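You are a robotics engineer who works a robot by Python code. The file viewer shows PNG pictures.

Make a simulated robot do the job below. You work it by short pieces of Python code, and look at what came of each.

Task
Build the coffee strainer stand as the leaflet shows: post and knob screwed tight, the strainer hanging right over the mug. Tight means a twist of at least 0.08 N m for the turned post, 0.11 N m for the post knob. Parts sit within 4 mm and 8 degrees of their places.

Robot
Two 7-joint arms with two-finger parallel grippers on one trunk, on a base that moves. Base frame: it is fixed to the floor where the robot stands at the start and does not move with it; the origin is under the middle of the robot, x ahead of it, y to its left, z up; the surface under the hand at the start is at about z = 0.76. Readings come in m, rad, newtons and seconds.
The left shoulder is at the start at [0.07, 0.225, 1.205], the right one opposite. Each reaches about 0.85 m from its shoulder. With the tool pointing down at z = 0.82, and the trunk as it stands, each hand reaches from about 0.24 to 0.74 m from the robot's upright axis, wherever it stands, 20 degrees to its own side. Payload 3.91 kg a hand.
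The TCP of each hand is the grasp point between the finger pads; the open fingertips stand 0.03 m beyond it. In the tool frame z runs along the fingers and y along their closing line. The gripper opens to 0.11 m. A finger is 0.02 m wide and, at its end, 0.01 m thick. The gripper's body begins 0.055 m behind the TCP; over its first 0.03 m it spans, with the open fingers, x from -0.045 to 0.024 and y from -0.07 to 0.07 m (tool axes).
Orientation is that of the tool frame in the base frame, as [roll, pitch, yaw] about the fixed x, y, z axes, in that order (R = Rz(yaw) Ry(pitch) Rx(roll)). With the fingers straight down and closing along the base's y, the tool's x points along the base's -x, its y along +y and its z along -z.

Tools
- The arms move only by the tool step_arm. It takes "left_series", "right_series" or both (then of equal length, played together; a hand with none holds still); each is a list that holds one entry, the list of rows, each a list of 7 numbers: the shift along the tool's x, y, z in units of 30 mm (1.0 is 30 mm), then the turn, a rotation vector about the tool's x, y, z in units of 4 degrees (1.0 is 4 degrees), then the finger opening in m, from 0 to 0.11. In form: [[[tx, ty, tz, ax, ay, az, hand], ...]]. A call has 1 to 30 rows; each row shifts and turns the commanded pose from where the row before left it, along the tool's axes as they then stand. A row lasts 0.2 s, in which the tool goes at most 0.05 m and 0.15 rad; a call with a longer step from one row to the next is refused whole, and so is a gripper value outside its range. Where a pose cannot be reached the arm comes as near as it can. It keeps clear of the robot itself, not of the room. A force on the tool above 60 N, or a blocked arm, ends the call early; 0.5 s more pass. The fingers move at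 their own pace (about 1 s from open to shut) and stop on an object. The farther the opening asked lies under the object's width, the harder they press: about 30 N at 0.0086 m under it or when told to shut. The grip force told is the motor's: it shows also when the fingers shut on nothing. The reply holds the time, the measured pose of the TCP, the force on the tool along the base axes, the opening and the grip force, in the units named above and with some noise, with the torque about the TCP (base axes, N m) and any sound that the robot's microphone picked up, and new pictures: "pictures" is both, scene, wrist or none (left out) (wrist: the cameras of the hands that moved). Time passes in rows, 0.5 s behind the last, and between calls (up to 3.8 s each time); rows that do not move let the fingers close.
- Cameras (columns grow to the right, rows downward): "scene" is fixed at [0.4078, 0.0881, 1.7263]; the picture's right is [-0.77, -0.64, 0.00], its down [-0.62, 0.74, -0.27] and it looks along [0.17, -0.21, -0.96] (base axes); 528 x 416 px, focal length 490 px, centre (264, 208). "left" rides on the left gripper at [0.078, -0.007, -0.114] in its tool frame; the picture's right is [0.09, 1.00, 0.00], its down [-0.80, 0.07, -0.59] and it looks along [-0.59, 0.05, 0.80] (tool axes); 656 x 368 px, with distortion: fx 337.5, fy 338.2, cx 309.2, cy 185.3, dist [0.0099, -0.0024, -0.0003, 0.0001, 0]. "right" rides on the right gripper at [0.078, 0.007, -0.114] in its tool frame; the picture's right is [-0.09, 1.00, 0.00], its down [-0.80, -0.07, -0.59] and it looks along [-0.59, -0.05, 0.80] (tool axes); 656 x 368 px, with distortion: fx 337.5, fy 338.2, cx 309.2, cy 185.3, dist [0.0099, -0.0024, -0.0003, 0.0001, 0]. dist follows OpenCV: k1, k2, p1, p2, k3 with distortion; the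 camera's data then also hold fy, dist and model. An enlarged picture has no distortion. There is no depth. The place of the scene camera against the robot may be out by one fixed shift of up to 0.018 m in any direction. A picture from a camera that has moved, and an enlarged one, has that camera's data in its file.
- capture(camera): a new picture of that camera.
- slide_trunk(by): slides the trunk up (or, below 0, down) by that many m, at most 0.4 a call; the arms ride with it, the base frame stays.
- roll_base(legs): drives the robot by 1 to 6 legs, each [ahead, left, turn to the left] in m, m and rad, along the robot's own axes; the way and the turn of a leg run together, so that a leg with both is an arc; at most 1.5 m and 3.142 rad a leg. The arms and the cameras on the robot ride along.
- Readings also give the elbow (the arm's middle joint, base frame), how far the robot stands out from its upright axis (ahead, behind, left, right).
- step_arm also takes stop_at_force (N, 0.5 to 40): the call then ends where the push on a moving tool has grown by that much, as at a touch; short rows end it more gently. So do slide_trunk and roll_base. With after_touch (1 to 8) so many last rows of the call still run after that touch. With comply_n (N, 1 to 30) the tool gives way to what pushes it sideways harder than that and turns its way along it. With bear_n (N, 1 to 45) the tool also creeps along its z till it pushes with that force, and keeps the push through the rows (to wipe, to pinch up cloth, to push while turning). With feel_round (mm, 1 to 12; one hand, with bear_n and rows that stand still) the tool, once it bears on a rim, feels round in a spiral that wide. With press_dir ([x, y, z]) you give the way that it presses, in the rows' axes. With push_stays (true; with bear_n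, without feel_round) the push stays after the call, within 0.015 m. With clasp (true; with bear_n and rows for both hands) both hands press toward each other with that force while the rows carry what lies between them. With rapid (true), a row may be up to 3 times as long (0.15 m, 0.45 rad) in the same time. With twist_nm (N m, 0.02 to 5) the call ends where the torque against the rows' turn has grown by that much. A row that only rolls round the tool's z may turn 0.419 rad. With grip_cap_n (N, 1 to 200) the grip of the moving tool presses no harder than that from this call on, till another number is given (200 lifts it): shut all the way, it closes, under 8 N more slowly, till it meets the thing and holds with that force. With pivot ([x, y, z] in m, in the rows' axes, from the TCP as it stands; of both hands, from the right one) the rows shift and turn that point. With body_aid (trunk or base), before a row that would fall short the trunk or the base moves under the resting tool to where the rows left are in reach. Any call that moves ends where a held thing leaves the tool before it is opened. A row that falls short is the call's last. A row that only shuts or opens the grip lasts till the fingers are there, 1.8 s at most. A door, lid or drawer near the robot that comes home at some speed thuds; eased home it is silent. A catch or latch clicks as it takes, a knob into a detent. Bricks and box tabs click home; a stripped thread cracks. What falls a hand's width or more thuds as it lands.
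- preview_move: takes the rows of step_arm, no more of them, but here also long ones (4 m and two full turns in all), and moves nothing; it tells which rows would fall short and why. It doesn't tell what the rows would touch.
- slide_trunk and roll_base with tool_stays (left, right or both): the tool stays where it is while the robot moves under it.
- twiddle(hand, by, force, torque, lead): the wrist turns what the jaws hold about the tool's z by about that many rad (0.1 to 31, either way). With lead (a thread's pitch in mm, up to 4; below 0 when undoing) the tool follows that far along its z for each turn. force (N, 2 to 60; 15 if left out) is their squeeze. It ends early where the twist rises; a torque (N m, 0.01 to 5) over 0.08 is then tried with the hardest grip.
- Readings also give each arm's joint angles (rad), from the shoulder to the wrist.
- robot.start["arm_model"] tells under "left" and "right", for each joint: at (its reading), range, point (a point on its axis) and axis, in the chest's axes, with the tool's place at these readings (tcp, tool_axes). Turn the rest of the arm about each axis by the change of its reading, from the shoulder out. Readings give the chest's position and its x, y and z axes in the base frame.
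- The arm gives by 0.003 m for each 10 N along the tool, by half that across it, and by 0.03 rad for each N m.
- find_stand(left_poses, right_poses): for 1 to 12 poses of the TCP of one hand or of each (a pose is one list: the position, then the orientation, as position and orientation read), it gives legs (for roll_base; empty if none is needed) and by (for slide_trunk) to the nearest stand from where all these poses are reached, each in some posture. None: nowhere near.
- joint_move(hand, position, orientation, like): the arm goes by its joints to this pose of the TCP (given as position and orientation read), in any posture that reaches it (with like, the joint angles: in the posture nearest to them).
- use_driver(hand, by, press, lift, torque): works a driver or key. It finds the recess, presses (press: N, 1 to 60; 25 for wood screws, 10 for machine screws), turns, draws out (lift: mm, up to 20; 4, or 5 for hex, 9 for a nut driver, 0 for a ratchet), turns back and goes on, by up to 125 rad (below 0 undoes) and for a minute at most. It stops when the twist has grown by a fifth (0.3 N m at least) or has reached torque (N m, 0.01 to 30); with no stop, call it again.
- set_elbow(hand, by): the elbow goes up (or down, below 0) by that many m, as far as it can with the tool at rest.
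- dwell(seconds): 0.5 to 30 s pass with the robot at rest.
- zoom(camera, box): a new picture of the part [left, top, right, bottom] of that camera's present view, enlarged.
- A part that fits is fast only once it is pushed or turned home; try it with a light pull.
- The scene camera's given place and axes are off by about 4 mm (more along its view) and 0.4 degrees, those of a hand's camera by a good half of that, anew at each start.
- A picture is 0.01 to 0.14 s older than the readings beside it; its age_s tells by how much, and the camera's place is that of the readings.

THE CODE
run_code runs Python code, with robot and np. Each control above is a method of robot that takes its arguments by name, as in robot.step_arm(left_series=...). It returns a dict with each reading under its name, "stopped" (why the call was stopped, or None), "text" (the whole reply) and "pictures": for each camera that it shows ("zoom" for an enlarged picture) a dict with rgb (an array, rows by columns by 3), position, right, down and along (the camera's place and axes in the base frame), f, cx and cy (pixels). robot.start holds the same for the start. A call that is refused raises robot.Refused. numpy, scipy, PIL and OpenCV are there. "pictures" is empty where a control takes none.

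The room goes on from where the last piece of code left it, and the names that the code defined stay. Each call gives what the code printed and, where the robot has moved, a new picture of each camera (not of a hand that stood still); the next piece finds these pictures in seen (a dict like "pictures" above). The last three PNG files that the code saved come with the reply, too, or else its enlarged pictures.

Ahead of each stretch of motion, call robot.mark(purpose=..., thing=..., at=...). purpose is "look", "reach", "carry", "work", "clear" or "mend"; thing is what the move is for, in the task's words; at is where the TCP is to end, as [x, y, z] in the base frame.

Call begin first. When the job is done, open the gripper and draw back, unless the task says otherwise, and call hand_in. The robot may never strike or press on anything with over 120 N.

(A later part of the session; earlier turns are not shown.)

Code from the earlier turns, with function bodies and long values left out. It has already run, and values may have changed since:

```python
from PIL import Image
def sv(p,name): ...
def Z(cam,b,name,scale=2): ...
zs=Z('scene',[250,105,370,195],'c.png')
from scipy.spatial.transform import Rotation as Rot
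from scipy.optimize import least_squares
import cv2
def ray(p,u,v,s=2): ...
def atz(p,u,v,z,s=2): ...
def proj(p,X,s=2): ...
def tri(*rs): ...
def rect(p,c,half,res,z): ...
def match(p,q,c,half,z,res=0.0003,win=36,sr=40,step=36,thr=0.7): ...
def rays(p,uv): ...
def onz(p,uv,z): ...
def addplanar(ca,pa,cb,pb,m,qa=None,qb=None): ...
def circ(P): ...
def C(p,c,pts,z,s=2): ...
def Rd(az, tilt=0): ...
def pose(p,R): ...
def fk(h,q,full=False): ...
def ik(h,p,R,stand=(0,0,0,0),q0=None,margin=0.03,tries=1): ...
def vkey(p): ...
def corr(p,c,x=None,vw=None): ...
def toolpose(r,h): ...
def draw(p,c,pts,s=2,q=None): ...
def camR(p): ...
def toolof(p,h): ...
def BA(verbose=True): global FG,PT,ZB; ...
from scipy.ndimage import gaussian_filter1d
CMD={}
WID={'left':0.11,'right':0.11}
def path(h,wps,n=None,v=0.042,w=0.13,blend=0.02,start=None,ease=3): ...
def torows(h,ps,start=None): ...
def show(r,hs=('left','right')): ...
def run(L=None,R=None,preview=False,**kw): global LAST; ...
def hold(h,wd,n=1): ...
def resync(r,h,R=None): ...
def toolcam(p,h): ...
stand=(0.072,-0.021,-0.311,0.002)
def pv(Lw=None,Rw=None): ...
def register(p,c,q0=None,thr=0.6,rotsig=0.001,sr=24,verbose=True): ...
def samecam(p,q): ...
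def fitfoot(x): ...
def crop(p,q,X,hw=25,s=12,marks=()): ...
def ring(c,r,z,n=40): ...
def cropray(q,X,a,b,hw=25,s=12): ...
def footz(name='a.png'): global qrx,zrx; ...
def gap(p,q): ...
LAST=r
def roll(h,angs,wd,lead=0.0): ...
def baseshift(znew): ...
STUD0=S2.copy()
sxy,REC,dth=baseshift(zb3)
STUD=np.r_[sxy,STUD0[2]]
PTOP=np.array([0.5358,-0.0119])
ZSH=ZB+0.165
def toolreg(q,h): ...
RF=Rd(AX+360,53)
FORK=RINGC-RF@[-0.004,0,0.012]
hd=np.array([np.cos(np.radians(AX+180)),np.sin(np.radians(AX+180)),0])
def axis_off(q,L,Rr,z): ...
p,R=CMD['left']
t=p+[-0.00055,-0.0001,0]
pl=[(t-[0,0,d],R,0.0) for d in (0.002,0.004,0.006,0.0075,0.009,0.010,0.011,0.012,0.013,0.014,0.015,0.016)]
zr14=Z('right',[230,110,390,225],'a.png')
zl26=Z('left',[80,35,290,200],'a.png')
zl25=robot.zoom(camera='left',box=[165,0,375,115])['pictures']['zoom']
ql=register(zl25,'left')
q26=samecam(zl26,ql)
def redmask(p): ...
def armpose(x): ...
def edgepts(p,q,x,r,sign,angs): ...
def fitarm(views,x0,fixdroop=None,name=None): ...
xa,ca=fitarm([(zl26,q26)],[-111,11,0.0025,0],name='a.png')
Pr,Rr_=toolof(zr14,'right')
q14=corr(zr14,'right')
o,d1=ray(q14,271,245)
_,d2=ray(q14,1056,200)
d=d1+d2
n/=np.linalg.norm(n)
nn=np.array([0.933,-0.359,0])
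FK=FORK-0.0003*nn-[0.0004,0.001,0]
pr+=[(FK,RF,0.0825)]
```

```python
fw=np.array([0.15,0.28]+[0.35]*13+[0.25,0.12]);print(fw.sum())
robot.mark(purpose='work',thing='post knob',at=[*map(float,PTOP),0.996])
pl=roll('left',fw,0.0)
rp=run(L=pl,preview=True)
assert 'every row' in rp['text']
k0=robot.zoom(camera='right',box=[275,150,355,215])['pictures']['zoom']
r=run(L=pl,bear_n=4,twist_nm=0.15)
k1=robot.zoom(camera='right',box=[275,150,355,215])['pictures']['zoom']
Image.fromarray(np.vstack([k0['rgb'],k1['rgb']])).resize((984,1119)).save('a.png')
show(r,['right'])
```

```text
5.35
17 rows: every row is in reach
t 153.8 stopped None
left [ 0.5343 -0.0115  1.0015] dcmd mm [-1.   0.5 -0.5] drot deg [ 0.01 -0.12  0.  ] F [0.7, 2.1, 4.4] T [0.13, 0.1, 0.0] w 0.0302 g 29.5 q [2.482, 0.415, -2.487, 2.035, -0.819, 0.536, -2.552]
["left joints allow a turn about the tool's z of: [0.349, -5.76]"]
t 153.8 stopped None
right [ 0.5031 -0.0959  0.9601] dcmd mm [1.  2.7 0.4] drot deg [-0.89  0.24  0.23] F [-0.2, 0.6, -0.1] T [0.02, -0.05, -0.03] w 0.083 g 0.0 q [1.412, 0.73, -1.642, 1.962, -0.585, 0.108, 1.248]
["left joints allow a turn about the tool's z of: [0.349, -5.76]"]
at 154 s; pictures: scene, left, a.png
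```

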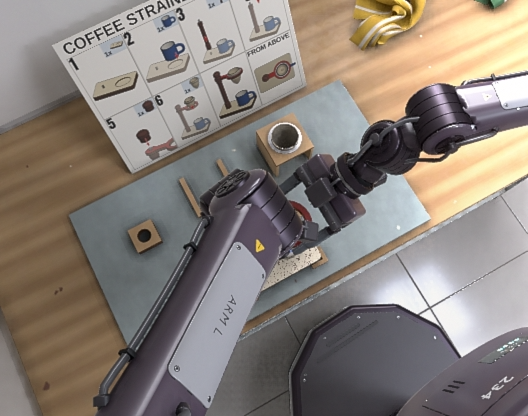

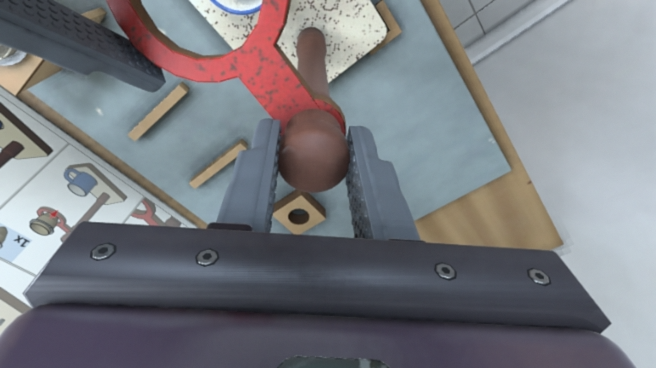

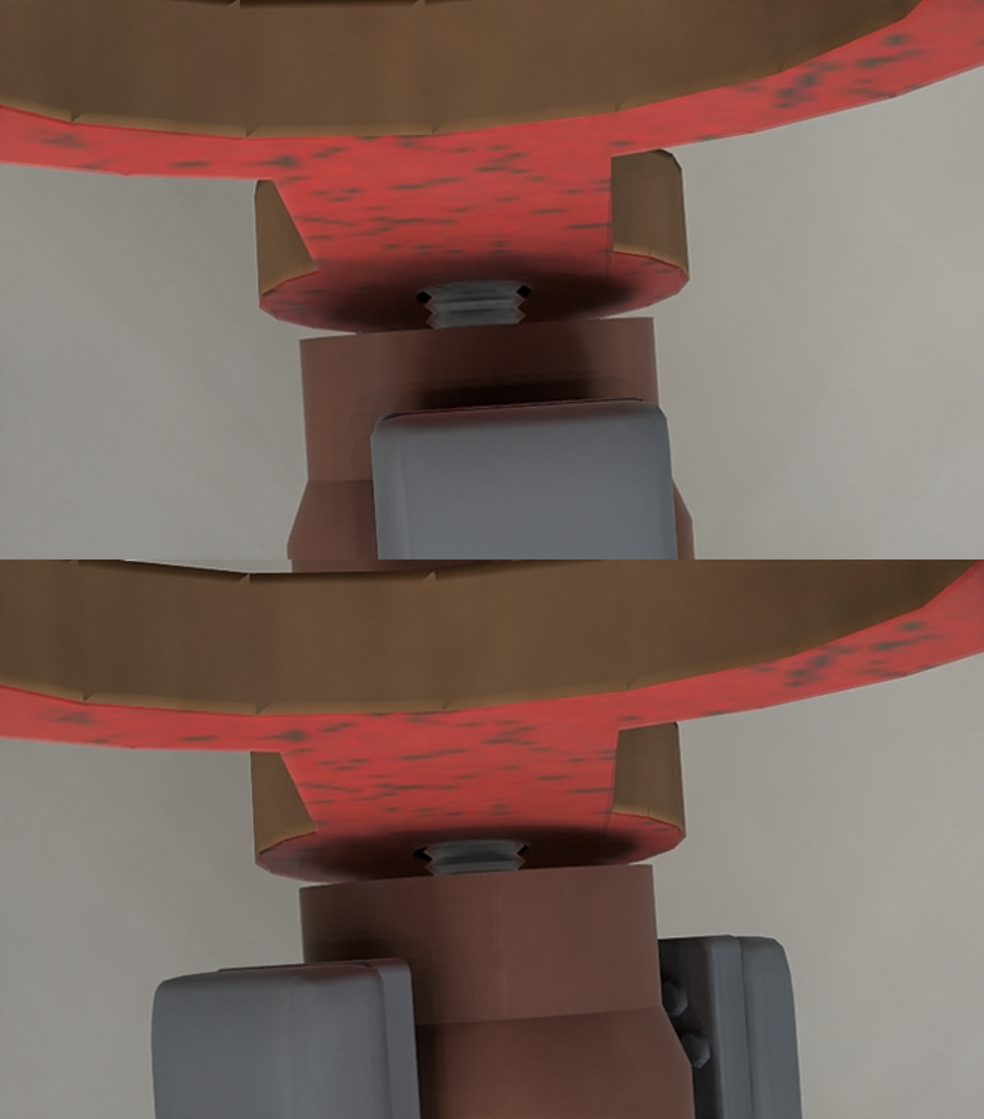

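```python
def stroke(n_mid=11):
    bk=-np.array([0.18,0.32]+[0.41]*n_mid+[0.28,0.12]);
    pl=hold('left',0.042,1)+roll('left',bk,0.042);pl+=[(pl[-1][0],pl[-1][1],0.0)]*2
    r=run(L=pl);assert r['stopped'] is None and r['left_grasp_force']>20 and r['left_width']>0.028
    return -bk.sum()
TOT=5.35
ims=[k1['rgb']]
for i in range(3):
    a=stroke()
    fw=np.array([0.15,0.28]+[0.35]*13+[0.25,0.12]);fw*=a/fw.sum()
    r=run(L=roll('left',fw,0.0,0.00125),twist_nm=0.12)
    ims.append(robot.zoom(camera='right',box=[275,150,355,215])['pictures']['zoom']['rgb'])
    if r['stopped']: break
    TOT+=a
print(TOT)
while len(ims)<4: ims.append(ims[-1]*0)
Image.fromarray(np.vstack([np.hstack(ims[:2]),np.hstack(ims[2:])])).save('a.png')
show(r,['right'])
```

```text
t 158.9 stopped None
left [ 0.5353 -0.011   0.9992] dcmd mm [ 0.   1.  -2.8] drot deg [-0.18  0.09 -0.11] F [0.7, -0.2, 0.3] T [-0.03, 0.01, -0.04] w 0.0302 g 30.8 q [2.136, 0.641, -2.046, 1.976, -1.285, 0.36, 2.697]
["left joints allow a turn about the tool's z of: [5.76, -0.349]"]
t 162.7 stopped None
left [ 0.5354 -0.012   0.999 ] dcmd mm [ 0.1  0.  -1.9] drot deg [-0.08  0.09 -0.11] F [2.2, 1.2, 2.8] T [-0.01, -0.09, 0.03] w 0.0302 g 29.5 q [2.313, 0.552, -2.267, 2.002, -1.079, 0.45, -2.649]
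["left joints allow a turn about the tool's z of: [0.349, -5.76]"]
t 167.6 stopped None
left [ 0.5352 -0.012   0.9986] dcmd mm [-0.1  0.  -2.3] drot deg [-0.26  0.19  0.12] F [-0.2, -0.7, -0.3] T [0.0, -0.01, 0.02] w 0.0303 g 29.7 q [2.126, 0.642, -2.04, 1.974, -1.286, 0.354, 2.698]
["left joints allow a turn about the tool's z of: [5.76, -0.349]"]
t 171.4 stopped None
left [ 0.5344 -0.0119  0.997 ] dcmd mm [-0.9  0.1 -2.8] drot deg [-0.08 -0.04  0.06] F [0.6, 0.4, 0.9] T [-0.06, -0.03, 0.03] w 0.0303 g 30.1 q [2.313, 0.55, -2.276, 2.007, -1.066, 0.445, -2.644]
["left joints allow a turn about the tool's z of: [0.349, -5.76]"]
t 176.7 stopped None
left [ 0.5358 -0.0123  0.9969] dcmd mm [ 0.5 -0.3 -2.9] drot deg [-0.03  0.02  0.11] F [1.9, 0.4, -0.5] T [-0.02, -0.01, 0.0] w 0.0303 g 29.8 q [2.122, 0.641, -2.04, 1.972, -1.286, 0.349, 2.7]
["left joints allow a turn about the tool's z of: [5.76, -0.349]"]
t 180.5 stopped None
left [ 0.5348 -0.0123  0.9969] dcmd mm [-0.5 -0.3 -1.9] drot deg [-0.11  0.02 -0.17] F [2.7, 1.8, 3.6] T [-0.06, -0.05, 0.02] w 0.0303 g 29.9 q [2.311, 0.546, -2.276, 2.004, -1.066, 0.447, -2.648]
["left joints allow a turn about the tool's z of: [0.349, -5.76]"]
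21.580000000000002
t 180.5 stopped None
right [ 0.5033 -0.0961  0.96  ] dcmd mm [1.2 2.5 0.3] drot deg [-0.89  0.24  0.23] F [0.5, -0.1, 0.4] T [0.0, -0.03, 0.03] w 0.083 g 0.0 q [1.414, 0.73, -1.641, 1.965, -0.585, 0.108, 1.25]
["left joints allow a turn about the tool's z of: [0.349, -5.76]"]
at 180 s; pictures: scene, left, a.png
```

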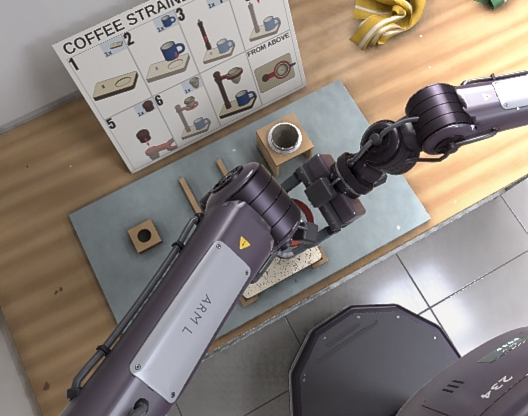

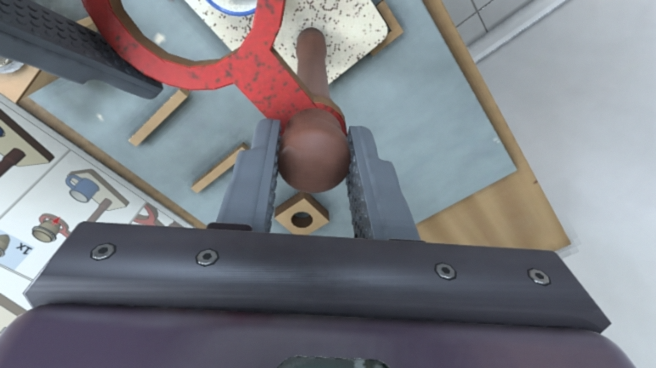

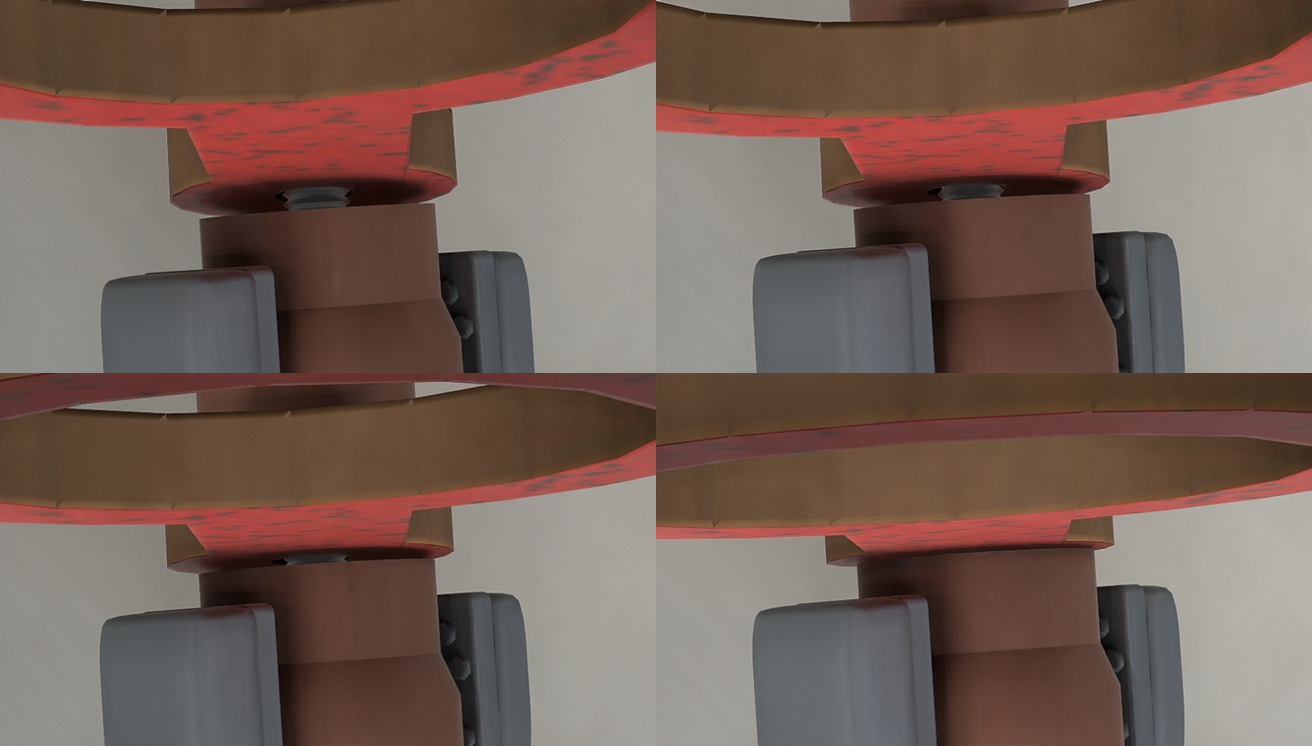

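```python
a=stroke()
zl28=robot.zoom(camera='left',box=[60,25,290,215])['pictures']['zoom']
zl25=robot.zoom(camera='left',box=[165,0,375,115])['pictures']['zoom']
ql=register(zl25,'left');q28=samecam(zl28,ql);print(toolreg(q28,'left')[0])
xa,ca=fitarm([(zl28,q28)],[-111.5,2,0.0005,0],name='a.png')
print('target yaw',np.degrees(np.arctan2(*(REC-STUD[:2])[::-1])),'ring-mug mm',(ca[:2]-REC)*1000)
zr16=Z('right',[185,110,445,225],'b.png')
```

```text
t 185.4 stopped None
left [ 0.5347 -0.0123  0.994 ] dcmd mm [-0.6 -0.3 -4.8] drot deg [-0.16  0.14 -0.06] F [0.6, 0.0, 1.7] T [-0.02, -0.03, 0.02] w 0.0303 g 30.0 q [2.128, 0.641, -2.044, 1.976, -1.279, 0.353, 2.698]
["left joints allow a turn about the tool's z of: [5.76, -0.349]"]
reg n 117 shift mm [ 1.38  0.46 -0.06] rot mrad [ 0.17  1.06 -2.12] med res mm 0.026
[ 0.536  -0.0121  0.9945]
yaw -111.13 droop 1.51 dz 0.1 dx -0.8 ro 39.5 ri 29.1 centre [ 0.507  -0.0861  0.9582] n [(34, 40)] med 0.13
target yaw -111.02046009523828 ring-mug mm [0.0983 0.6783]
at 185 s; pictures: scene, left, a.png, b.png
```

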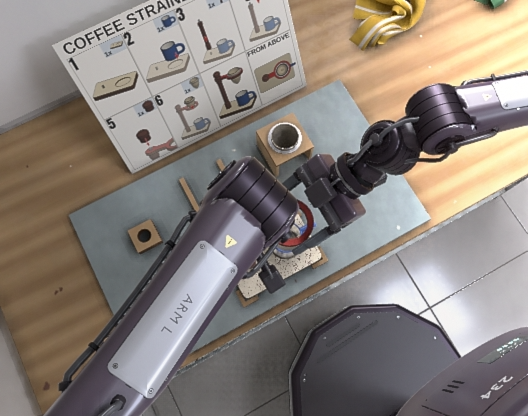

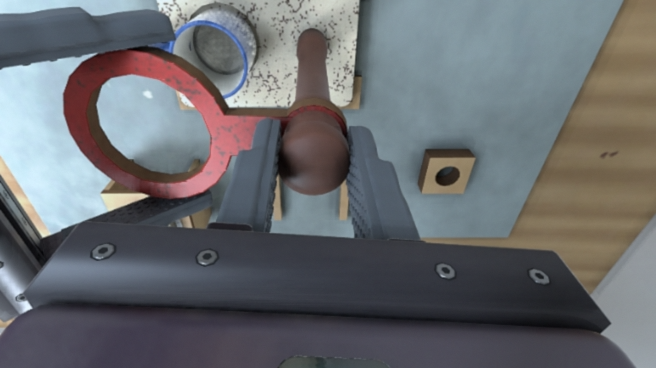

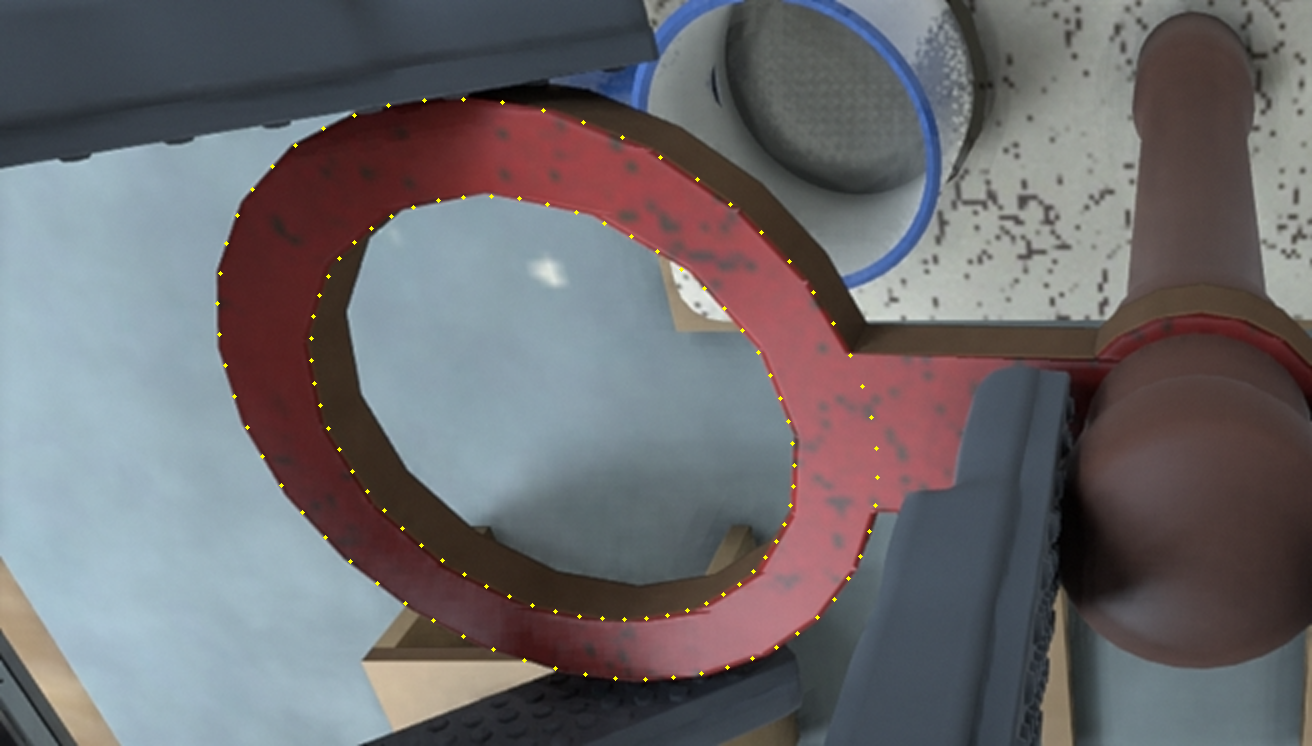

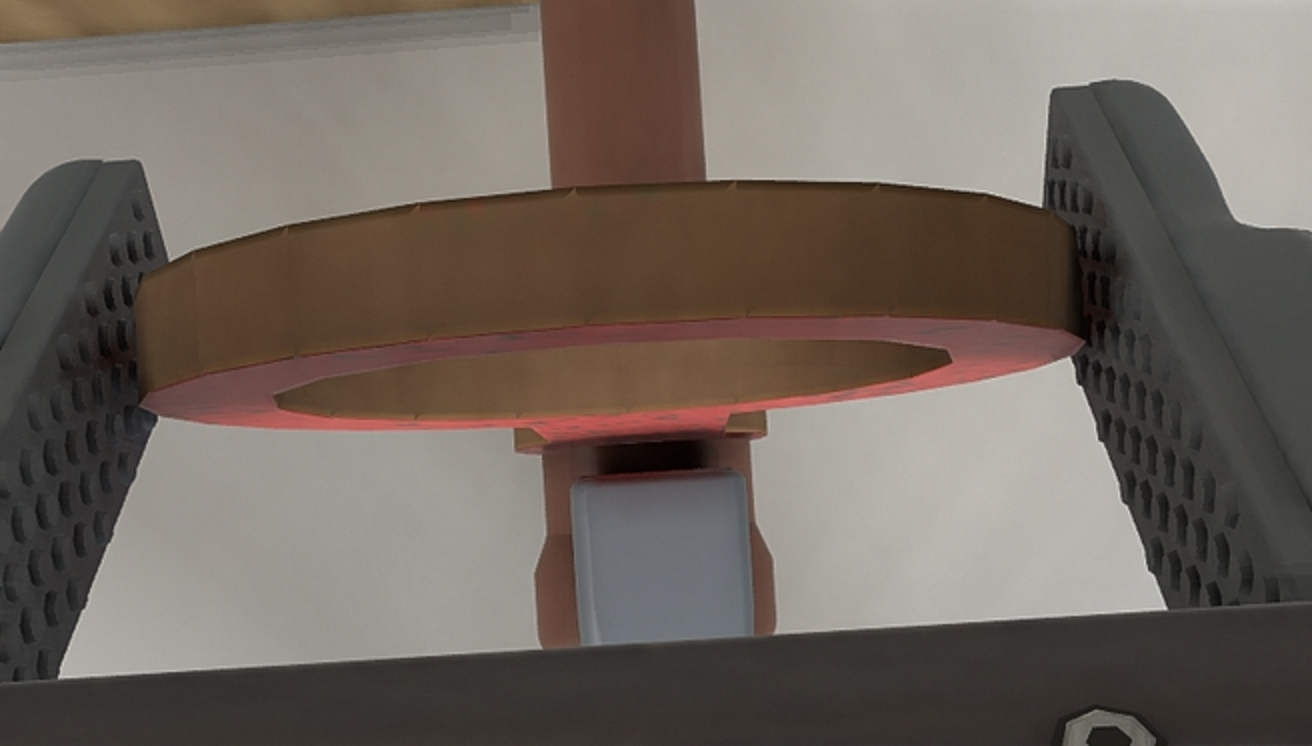

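```python
fw=[0.12,0.22]+[0.3]*7+[0.22,0.16,0.12]+[0.08]*18;print(len(fw),sum(fw))
q7=LAST['left_joint angles'][6];R0=CMD['left'][1].copy()
r=run(L=roll('left',fw,0.0,0.001),twist_nm=0.2)
Rn=toolpose(r,'left')[1];a=Rot.from_matrix(R0.T@Rn).as_rotvec()[2]%(2*np.pi);print('turned',a,'total',TOT+a)
show(r,['right'])
zr17=Z('right',[185,110,445,225],'b.png')
```

```text
30 4.38
t 191.7 stopped stopped in row 25 (left hand): the torque grew by the amount asked; the commanded pose is now the measured one
left [ 0.5327 -0.0118  0.9946] dcmd mm [-2.6  0.2 -3.5] drot deg [-0.06  0.03 27.56] F [0.0, -0.1, 0.6] T [0.01, 0.03, -0.12] w 0.0303 g 30.1 q [2.26, 0.578, -2.211, 2.0, -1.129, 0.417, -1.15]
["left joints allow a turn about the tool's z of: [1.92, -4.189]", 'stopped in row 25 (left hand): the torque grew by the amount asked; the commanded pose is now the measured one']
turned 3.89899450636248 total 25.478994506362483
t 191.7 stopped stopped in row 25 (left hand): the torque grew by the amount asked; the commanded pose is now the measured one
right [ 0.5031 -0.0961  0.96  ] dcmd mm [1.  2.5 0.3] drot deg [-0.91  0.18  0.14] F [0.9, -0.1, 0.1] T [0.0, -0.02, 0.03] w 0.083 g 0.1 q [1.414, 0.73, -1.641, 1.965, -0.585, 0.108, 1.251]
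["left joints allow a turn about the tool's z of: [1.92, -4.189]", 'stopped in row 25 (left hand): the torque grew by the amount asked; the commanded pose is now the measured one']
at 192 s; pictures: scene, left, b.png
```

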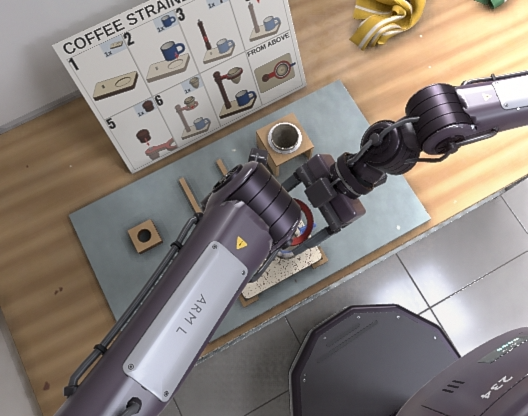

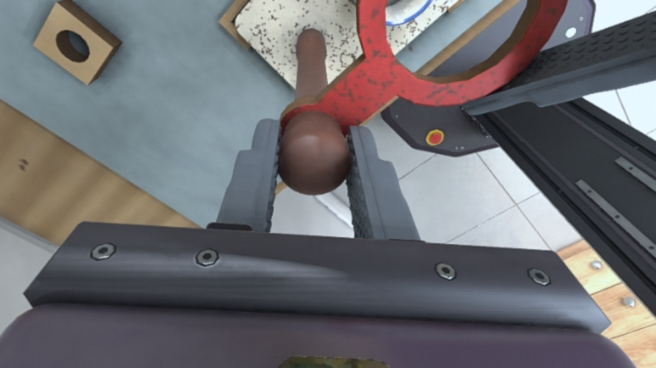

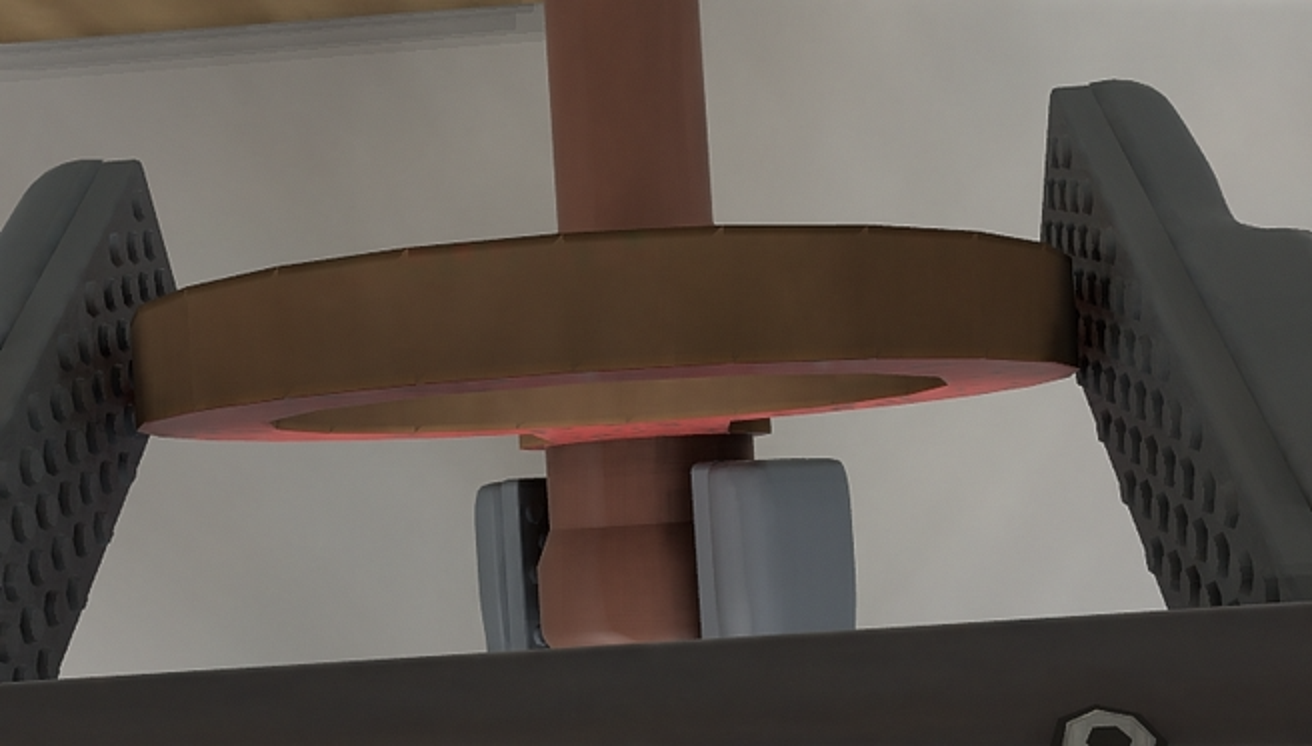

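```python
P,R=toolpose(r,'left');CMD['left']=(P,R)
def nudge(a,n=3):
    pl=roll('left',[a/n]*n,0.0);pl+=[pl[-1]]*3
    return run(L=pl,twist_nm=0.45)
r=nudge(0.03)
```

```text
t 193.4 stopped None
left [ 0.5331 -0.0116  0.9946] dcmd mm [0.4 0.2 0. ] drot deg [ 0.04 -0.12  0.57] F [0.1, 0.2, 2.2] T [-0.01, -0.04, 0.13] w 0.0303 g 29.6 q [2.262, 0.576, -2.215, 1.998, -1.129, 0.417, -1.171]
["left joints allow a turn about the tool's z of: [1.92, -4.189]"]
at 193 s; pictures: scene
```

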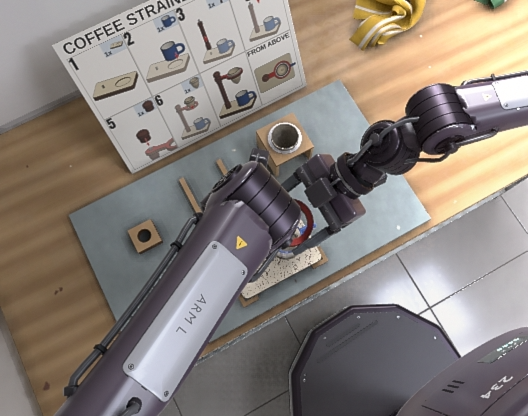

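```python
r=nudge(0.03)
print(r['text'][-400:]);show(r,['right'])
```

```text
t 194.7 stopped None
left [ 0.5331 -0.0116  0.9946] dcmd mm [0.4 0.2 0. ] drot deg [ 0.16 -0.14  0.69] F [0.1, 0.0, 0.4] T [0.01, -0.03, 0.19] w 0.0303 g 30.3 q [2.264, 0.574, -2.215, 2.0, -1.127, 0.417, -1.197]
["left joints allow a turn about the tool's z of: [1.92, -4.189]"]
1, 1.965, -0.585, 0.108, 1.251]
right_elbow: [0.2351, -0.5033, 1.1646]
left joints allow a turn about the tool's z of: [1.92, -4.189]
trunk travel left (down, up): [-0.696, 0.244]
robot x, y, heading: [0.0693, -0.0178, -0.314]
stands out: [0.515, 0.265, 0.451, 0.475]
chest position: [0.0746, -0.0204, 1.201]
chest axes: [[0.9523, -0.3052, -0.0043], [0.3052, 0.9523, -0.0002], [0.0042, -0.0011, 1.0]]
t 194.7 stopped None
right [ 0.5032 -0.0959  0.96  ] dcmd mm [1.1 2.7 0.3] drot deg [-0.91  0.18  0.14] F [-1.2, 0.2, 0.6] T [-0.02, 0.03, -0.02] w 0.0831 g 0.3 q [1.414, 0.73, -1.641, 1.965, -0.585, 0.108, 1.251]
["left joints allow a turn about the tool's z of: [1.92, -4.189]"]
at 195 s; pictures: scene
```

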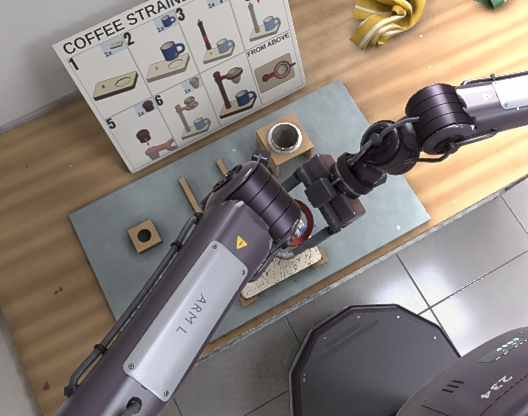

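```python
zl29=robot.zoom(camera='left',box=[345,0,575,130])['pictures']['zoom']
zl25=robot.zoom(camera='left',box=[230,0,460,110])['pictures']['zoom']
ql=register(zl25,'left');q29=samecam(zl29,ql);print(toolreg(q29,'left')[0])
xa,ca=fitarm([(zl29,q29)],[-111,0,0,0],name='a.png')
print('ring-mug mm',(ca[:2]-REC)*1000)
zr18=Z('right',[185,110,445,225],'b.png')
# paths: left leaves up and to the left, right backs off and goes to the strainer
STR=np.array([0.6339,-0.2382])
for az in (215,230,249,270,290):
    e,q,pts=ik('right',[*STR,0.866],Rd(az),stand,q0=LAST['right_joint angles'],margin=0.08);e2,q2,_=ik('right',[*REC,1.06],Rd(az),stand,q0=q,margin=0.08);print(az,round(e*1000,1),q,round(e2*1000,1),q2)
```

```text
reg n 77 shift mm [-1.52 -0.83 -0.64] rot mrad [ -0.04   3.39 -12.39] med res mm 0.029
[ 0.5341 -0.0129  0.9935]
yaw -111.47 droop 0.83 dz 0.2 dx 0.2 ro 39.7 ri 29.1 centre [ 0.5061 -0.087   0.9593] n [(18, 28)] med 0.11
ring-mug mm [-0.7331 -0.1406]
215 0.1 [ 1.5527 -0.0492 -1.9567  0.7124 -1.3     0.2788  1.4517] 0.0 [ 2.0792 -0.0037 -1.7952  1.5001 -1.3832  0.5268  2.1447]
230 0.1 [ 1.5744 -0.0526 -2.0147  0.7361 -1.2663  0.3297  1.2253] 0.0 [ 2.0782 -0.0036 -1.7941  1.4996 -1.3846  0.5258  1.8823]
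249 0.0 [ 1.6028 -0.0579 -2.0872  0.7675 -1.219   0.3914  0.942 ] 0.0 [ 2.0931 -0.0059 -1.8112  1.5049 -1.3643  0.5409  1.559 ]
270 0.0 [ 1.6359 -0.0654 -2.1681  0.8045 -1.1584  0.4572  0.6351] 0.0 [ 2.077  -0.0036 -1.7929  1.499  -1.3861  0.5247  1.1834]
290 0.0 [ 1.6691 -0.0749 -2.2464  0.8416 -1.0913  0.5173  0.3499] 0.0 [ 2.077  -0.0037 -1.7929  1.4988 -1.3861  0.5247  0.8342]
at 195 s; pictures: a.png, b.png
```

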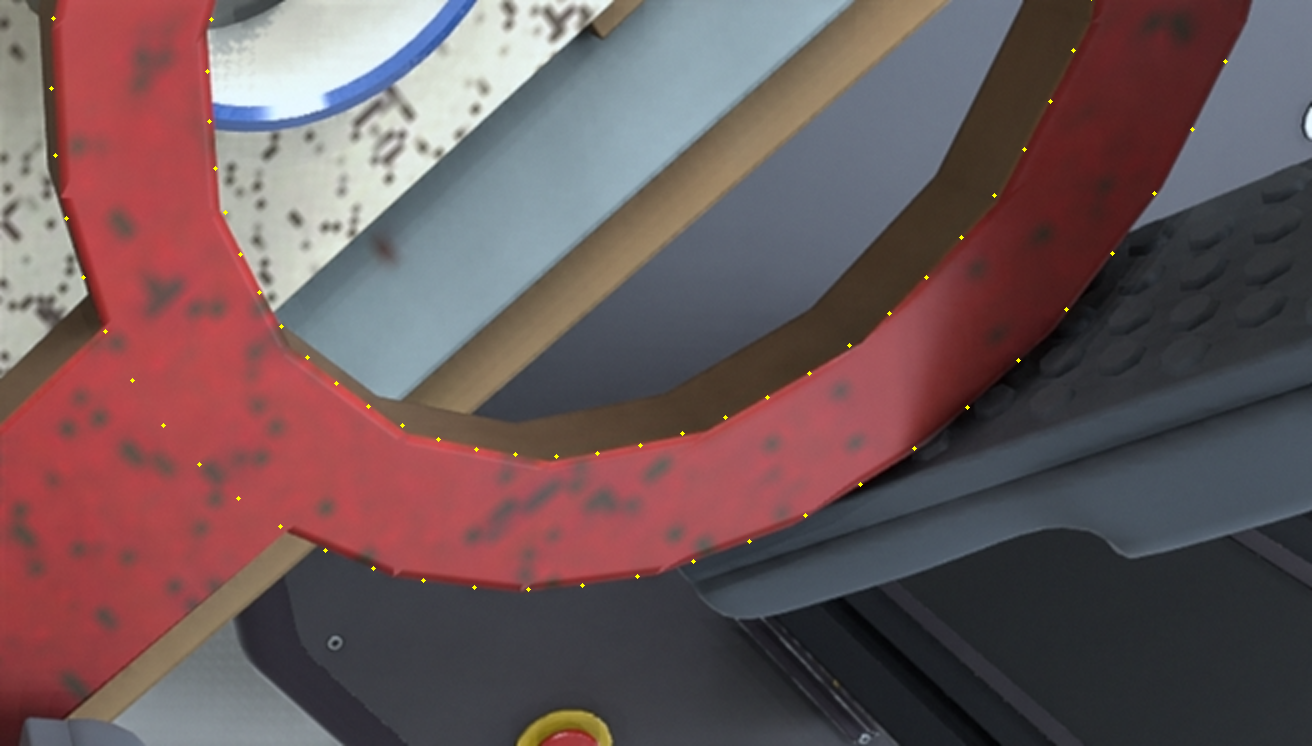

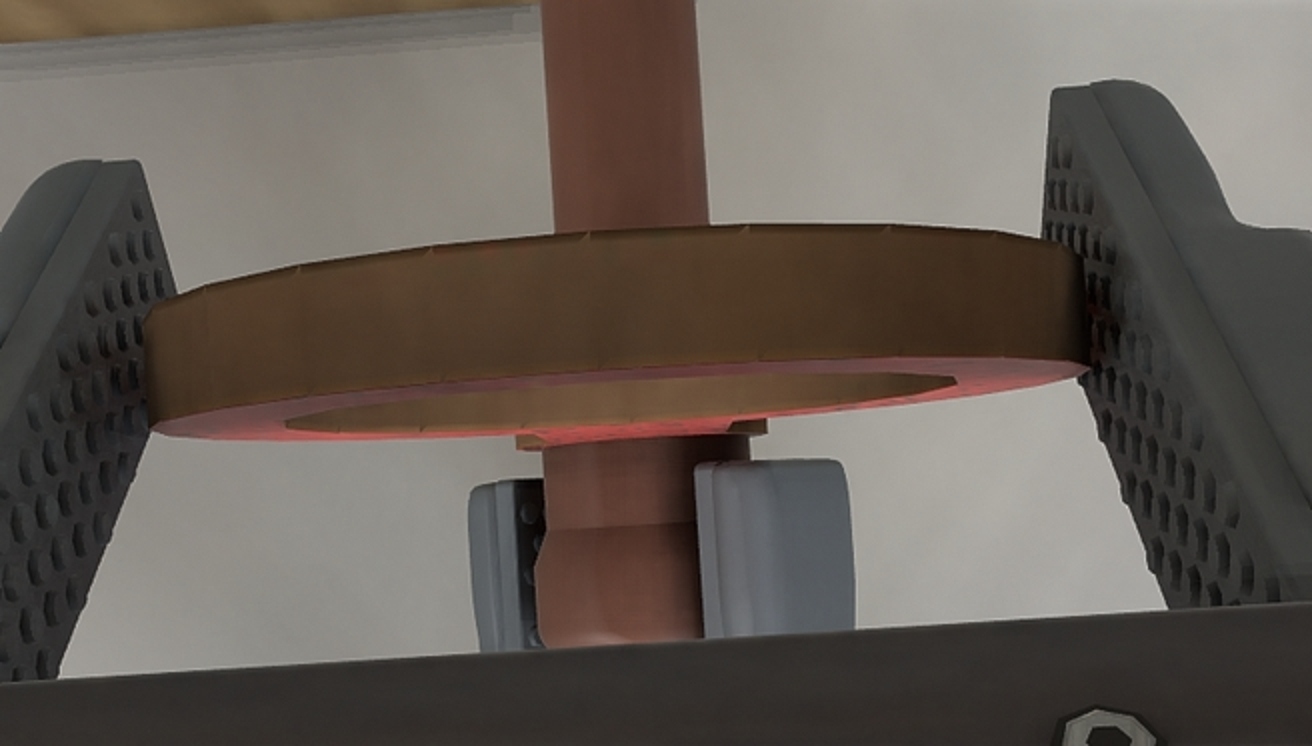

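```python
p,R=CMD['left'];pR,RR_=CMD['right']
CMD['right']=(pR+[0.001,0.0022,0.0003],Rot.from_rotvec(np.radians([-0.3,0.2,0.1])).as_matrix()@RR_);pR,RR_=CMD['right']
RS=Rd(260)
pl=hold('left',0.06,1);pr=hold('right',0.11,1);WID['left']=0.06;WID['right']=0.11
pr+=path('right',[(pR-0.065*hd+[0,0,0.004],RR_,0.11),([0.56,-0.225,0.955],Rd(255,25),0.09),([*STR,0.93],RS,0.078),([*STR,0.905],RS,0.078)],v=0.035,w=0.12,blend=0.012)
pl+=path('left',[(p+[0,0,0.055],R,0.06),([0.55,0.21,1.07],R,0.06)],n=len(pr)-1,blend=0.012)
rp=run(pl,pr,preview=True);print(np.array([x[0] for x in pl[:7]]))
assert 'every row' in rp['text']
robot.mark(purpose='reach',thing='strainer',at=[*map(float,STR),0.868])
r=run(pl,pr)
zr19=Z('right',[215,40,395,200],'a.png')
zb5=Z('scene',[205,190,335,308],'b.png')
```

```text
14 rows: left hand would fall short: row 12, 13, 14 (row 12: joint 3, 5 at its end (1 is at the shoulder); short by 0.007 m and 0.0 rad; another posture of the arm reaches the last pose; with body_aid the robot looks for a place from which the rows are in reach)
[[ 0.5327 -0.0118  0.9946]
 [ 0.5327 -0.0118  1.003 ]
 [ 0.5327 -0.0118  1.0199]
 [ 0.5329 -0.0089  1.0426]
 [ 0.5343  0.0092  1.0513]
 [ 0.5363  0.0341  1.0538]
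 [ 0.5382  0.0592  1.0561]]
Traceback (most recent call last):
  File "code75", line 9, in <module>
    assert 'every row' in rp['text']
           ^^^^^^^^^^^^^^^^^^^^^^^^^
AssertionError
at 195 s; pictures: scene
```

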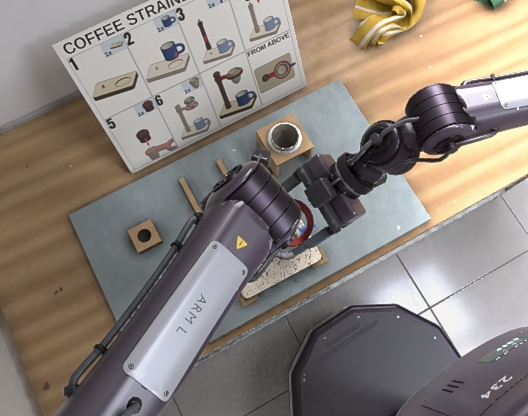

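```python
pl=hold('left',0.06,1)+path('left',[(p+[0,0,0.052],R,0.06),([0.61,0.19,1.04],R,0.06)],n=len(pr)-1,blend=0.012)
rp=run(pl,pr,preview=True);print(np.array([x[0] for x in pl[:7]]))
assert 'every row' in rp['text']
robot.mark(purpose='reach',thing='strainer',at=[*map(float,STR),0.868])
r=run(pl,pr)
zr19=Z('right',[215,40,395,200],'a.png')
zb5=Z('scene',[205,190,335,308],'b.png')
```

```text
14 rows: every row is in reach
[[ 0.5327 -0.0118  0.9946]
 [ 0.5327 -0.0118  1.0027]
 [ 0.5327 -0.0118  1.0189]
 [ 0.5339 -0.0087  1.0399]
 [ 0.5403  0.0081  1.0458]
 [ 0.549   0.0307  1.0452]
 [ 0.5577  0.0535  1.0445]]
t 199.3 stopped None
left [0.6113 0.1906 1.0402] dcmd mm [1.3 0.6 0.2] drot deg [0.06 0.02 0.23] F [1.2, -0.2, 0.3] T [0.02, 0.01, 0.02] w 0.0603 g 0.0 q [2.573, 0.995, -2.538, 1.84, -1.386, 0.442, -1.902]
right [ 0.6332 -0.2399  0.9078] dcmd mm [-0.7 -1.7  2.8] drot deg [-0.71 -0.08  0.02] F [0.1, -0.5, 0.3] T [0.0, -0.03, 0.02] w 0.0789 g 0.0 q [1.719, -0.007, -2.059, 0.894, -1.272, 0.405, 0.791]
["left joints allow a turn about the tool's z of: [1.047, -4.887]", "right joints allow a turn about the tool's z of: [2.269, -4.189]"]
at 199 s; pictures: scene, right, left, a.png, b.png
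```

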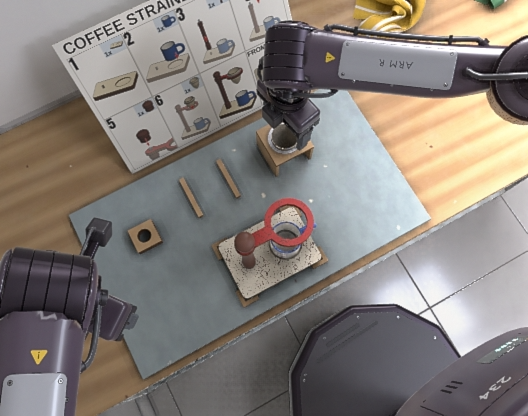

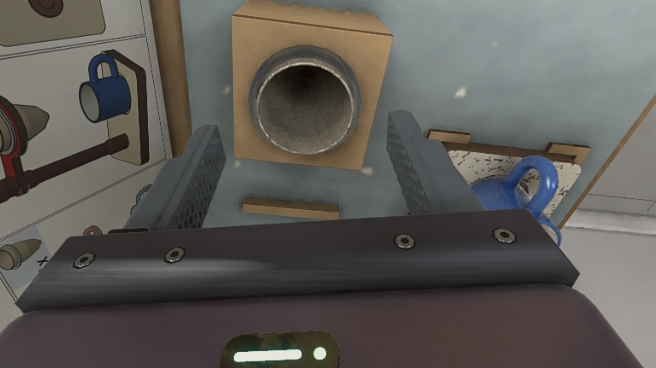

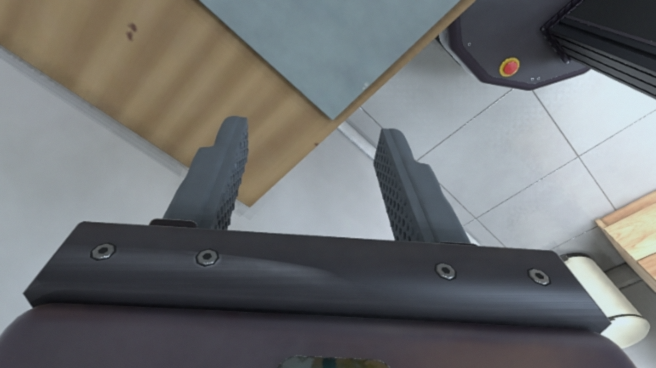

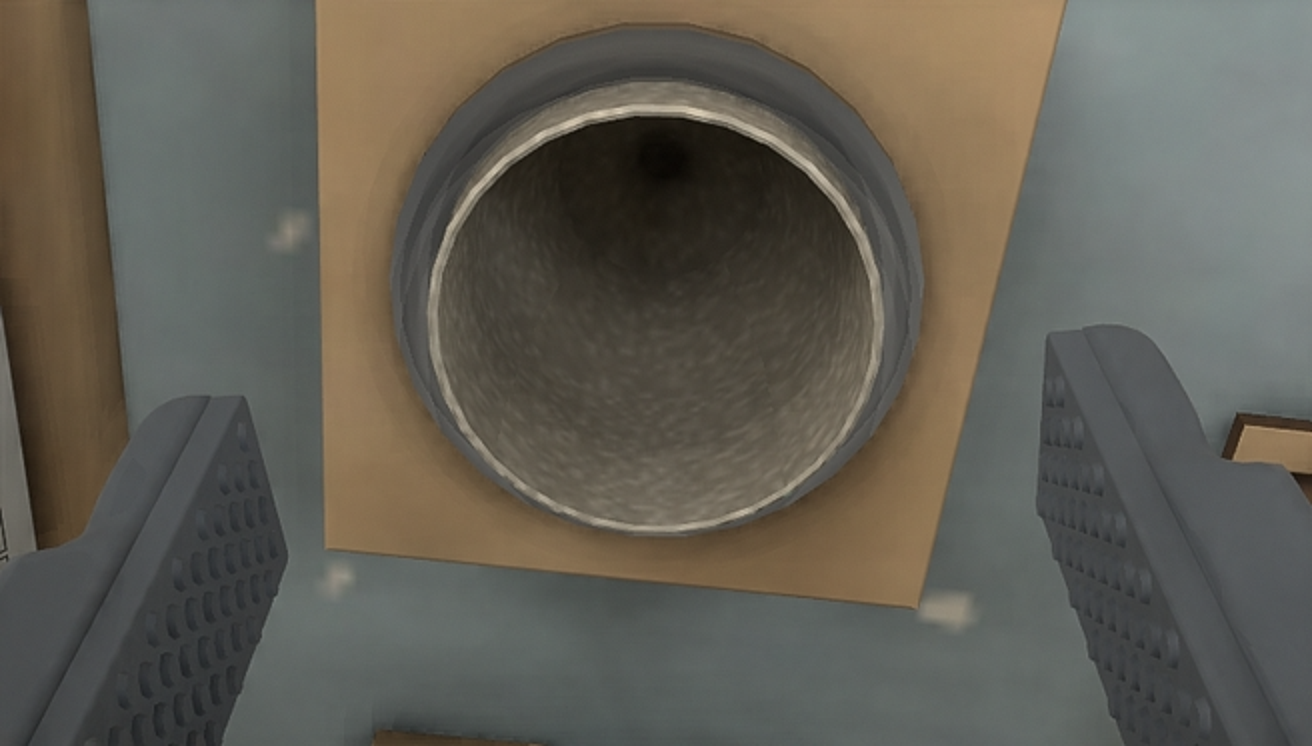

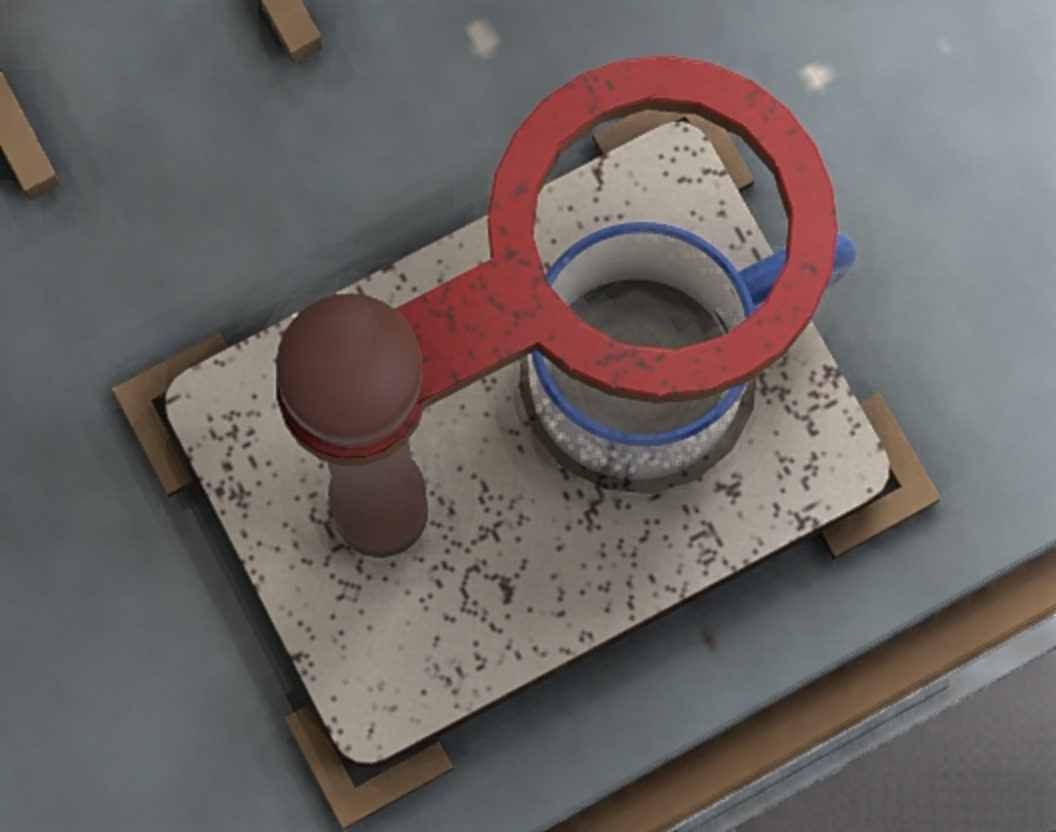

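```python
sxy,REC,dth=baseshift(zb5);STUD=np.r_[sxy,STUD0[2]];REF=corr(zb5,'scene')
xa,ca=fitarm([(zb5,REF)],[-111.5,0,0,0]);print('REC',REC,'ring-rec mm',(ca[:2]-REC)*1000,'axis',np.degrees(np.arctan2(*(REC-sxy)[::-1])))
ri5=[(660,108),(710,116),(752,142),(780,180),(790,228),(782,274),(755,315),(712,342),(662,350),(615,342),(573,316),(545,275),(535,228),(545,180),(572,140),(612,116)]
print('ring inner',circ([atz(REF,u,v,0.960) for u,v in ri5]),'knob',circ([atz(REF,u,v,0.985) for u,v in [(350,294),(400,315),(422,365),(400,418),(350,440),(298,418),(278,365),(300,314)]]),sxy)
qt=toolcam(zr19,'right')
co=[(428,310),(445,225),(500,158),(575,116),(655,103),(740,117),(820,168),(870,245),(884,320),(865,405),(810,478),(735,523),(655,535),(570,517),(495,470),(443,395)]
fl=[(391,290),(420,165),(500,72),(580,34),(660,26),(740,38),(820,78),(895,180),(923,290),(905,375),(405,365)]
for z in (0.058,0.060,0.062,0.064): print('collar',z,circ([atz(qt,u,v,z) for u,v in co]))
for z in (0.068,0.070,0.072): print('flange',z,circ([atz(qt,u,v,z) for u,v in fl]))
for z in (0.072,0.074,0.076):
    a,b=atz(qt,325,548,z),atz(qt,918,607,z);print('stand',z,np.linalg.norm(a-b),(a+b)/2)
print(np.linalg.norm(PT['st1']-PT['st2']),toolof(zr19,'right')[0])
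zz=robot.zoom(camera='right',box=[420,125,600,215])['pictures']['zoom']
print(tri(ray(corr(zr19,'right'),918,607),ray(corr(zs,'scene'),233,557)),PT['st2'])
```

```text
base moved mm [ 0.34 -0.64] deg -0.67 148
yaw -111.42 droop -0.25 dz -0.1 dx -2.1 ro 39.7 ri 28.8 centre [ 0.5068 -0.0853  0.9605] n [(51, 60)] med 0.11
REC [ 0.5056 -0.0868] ring-rec mm [1.2165 1.5527] axis -111.8278655992847
ring inner (array([ 0.5061, -0.0848]), np.float64(0.0576), 0.24) knob (array([ 0.5356, -0.0114]), np.float64(0.0318), 0.19) [ 0.5353 -0.0127]
collar 0.058 (array([-0.0003,  0.0002]), np.float64(0.0538), 0.16)
collar 0.06 (array([-0.0012,  0.0001]), np.float64(0.0544), 0.16)
collar 0.062 (array([-0.0021, -0.    ]), np.float64(0.055), 0.17)
collar 0.064 (array([-0.003 , -0.0001]), np.float64(0.0557), 0.17)
flange 0.068 (array([-0.0005,  0.0001]), np.float64(0.0651), 0.23)
flange 0.07 (array([-0.0014,  0.    ]), np.float64(0.0658), 0.23)
flange 0.072 (array([-0.0022, -0.0001]), np.float64(0.0665), 0.23)
stand 0.072 0.08376939785335126 [-0.0424 -0.0083  0.072 ]
stand 0.074 0.08466426368585965 [-0.0437 -0.0085  0.074 ]
stand 0.076 0.08555912951836804 [-0.045  -0.0086  0.076 ]
0.08391868939524756 [ 0.6328 -0.2384  0.9071]
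(array([ 0.6097, -0.1837,  0.8346]), [0.39, 0.39]) [ 0.6104 -0.1839  0.8334]
at 199 s; pictures: 211_zoom.png
```

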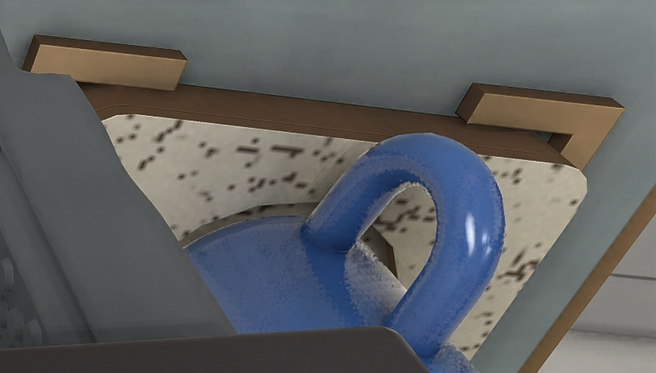

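```python
p,R=CMD['right'];Ra=toolof(zr19,'right')[1]
t=p+Ra@[-0.0008,0,0.064];t[2]=p[2]-0.0383
R2=Rot.from_rotvec(np.radians([0.5,0.05,0])).as_matrix()@R
pr=path('right',[(np.r_[t[:2],p[2]-0.018],R2,0.078),(t,R2,0.078)],v=0.014,ease=2,blend=0.004)
pr+=[(t,R2,0.0)]*3
r=run(R=pr)
zr20=Z('right',[205,60,405,215],'a.png')
```

```text
t 201.7 stopped None
right [ 0.6343 -0.2391  0.8689] dcmd mm [ 0.2 -0.8  2.2] drot deg [-0.26 -0.    0.08] F [1.4, -0.4, 0.2] T [0.04, 0.02, 0.01] w 0.053 g 30.3 q [1.641, -0.021, -2.077, 0.84, -1.218, 0.386, 0.775]
["right joints allow a turn about the tool's z of: [2.443, -4.189]"]
at 202 s; pictures: scene, right, a.png
```

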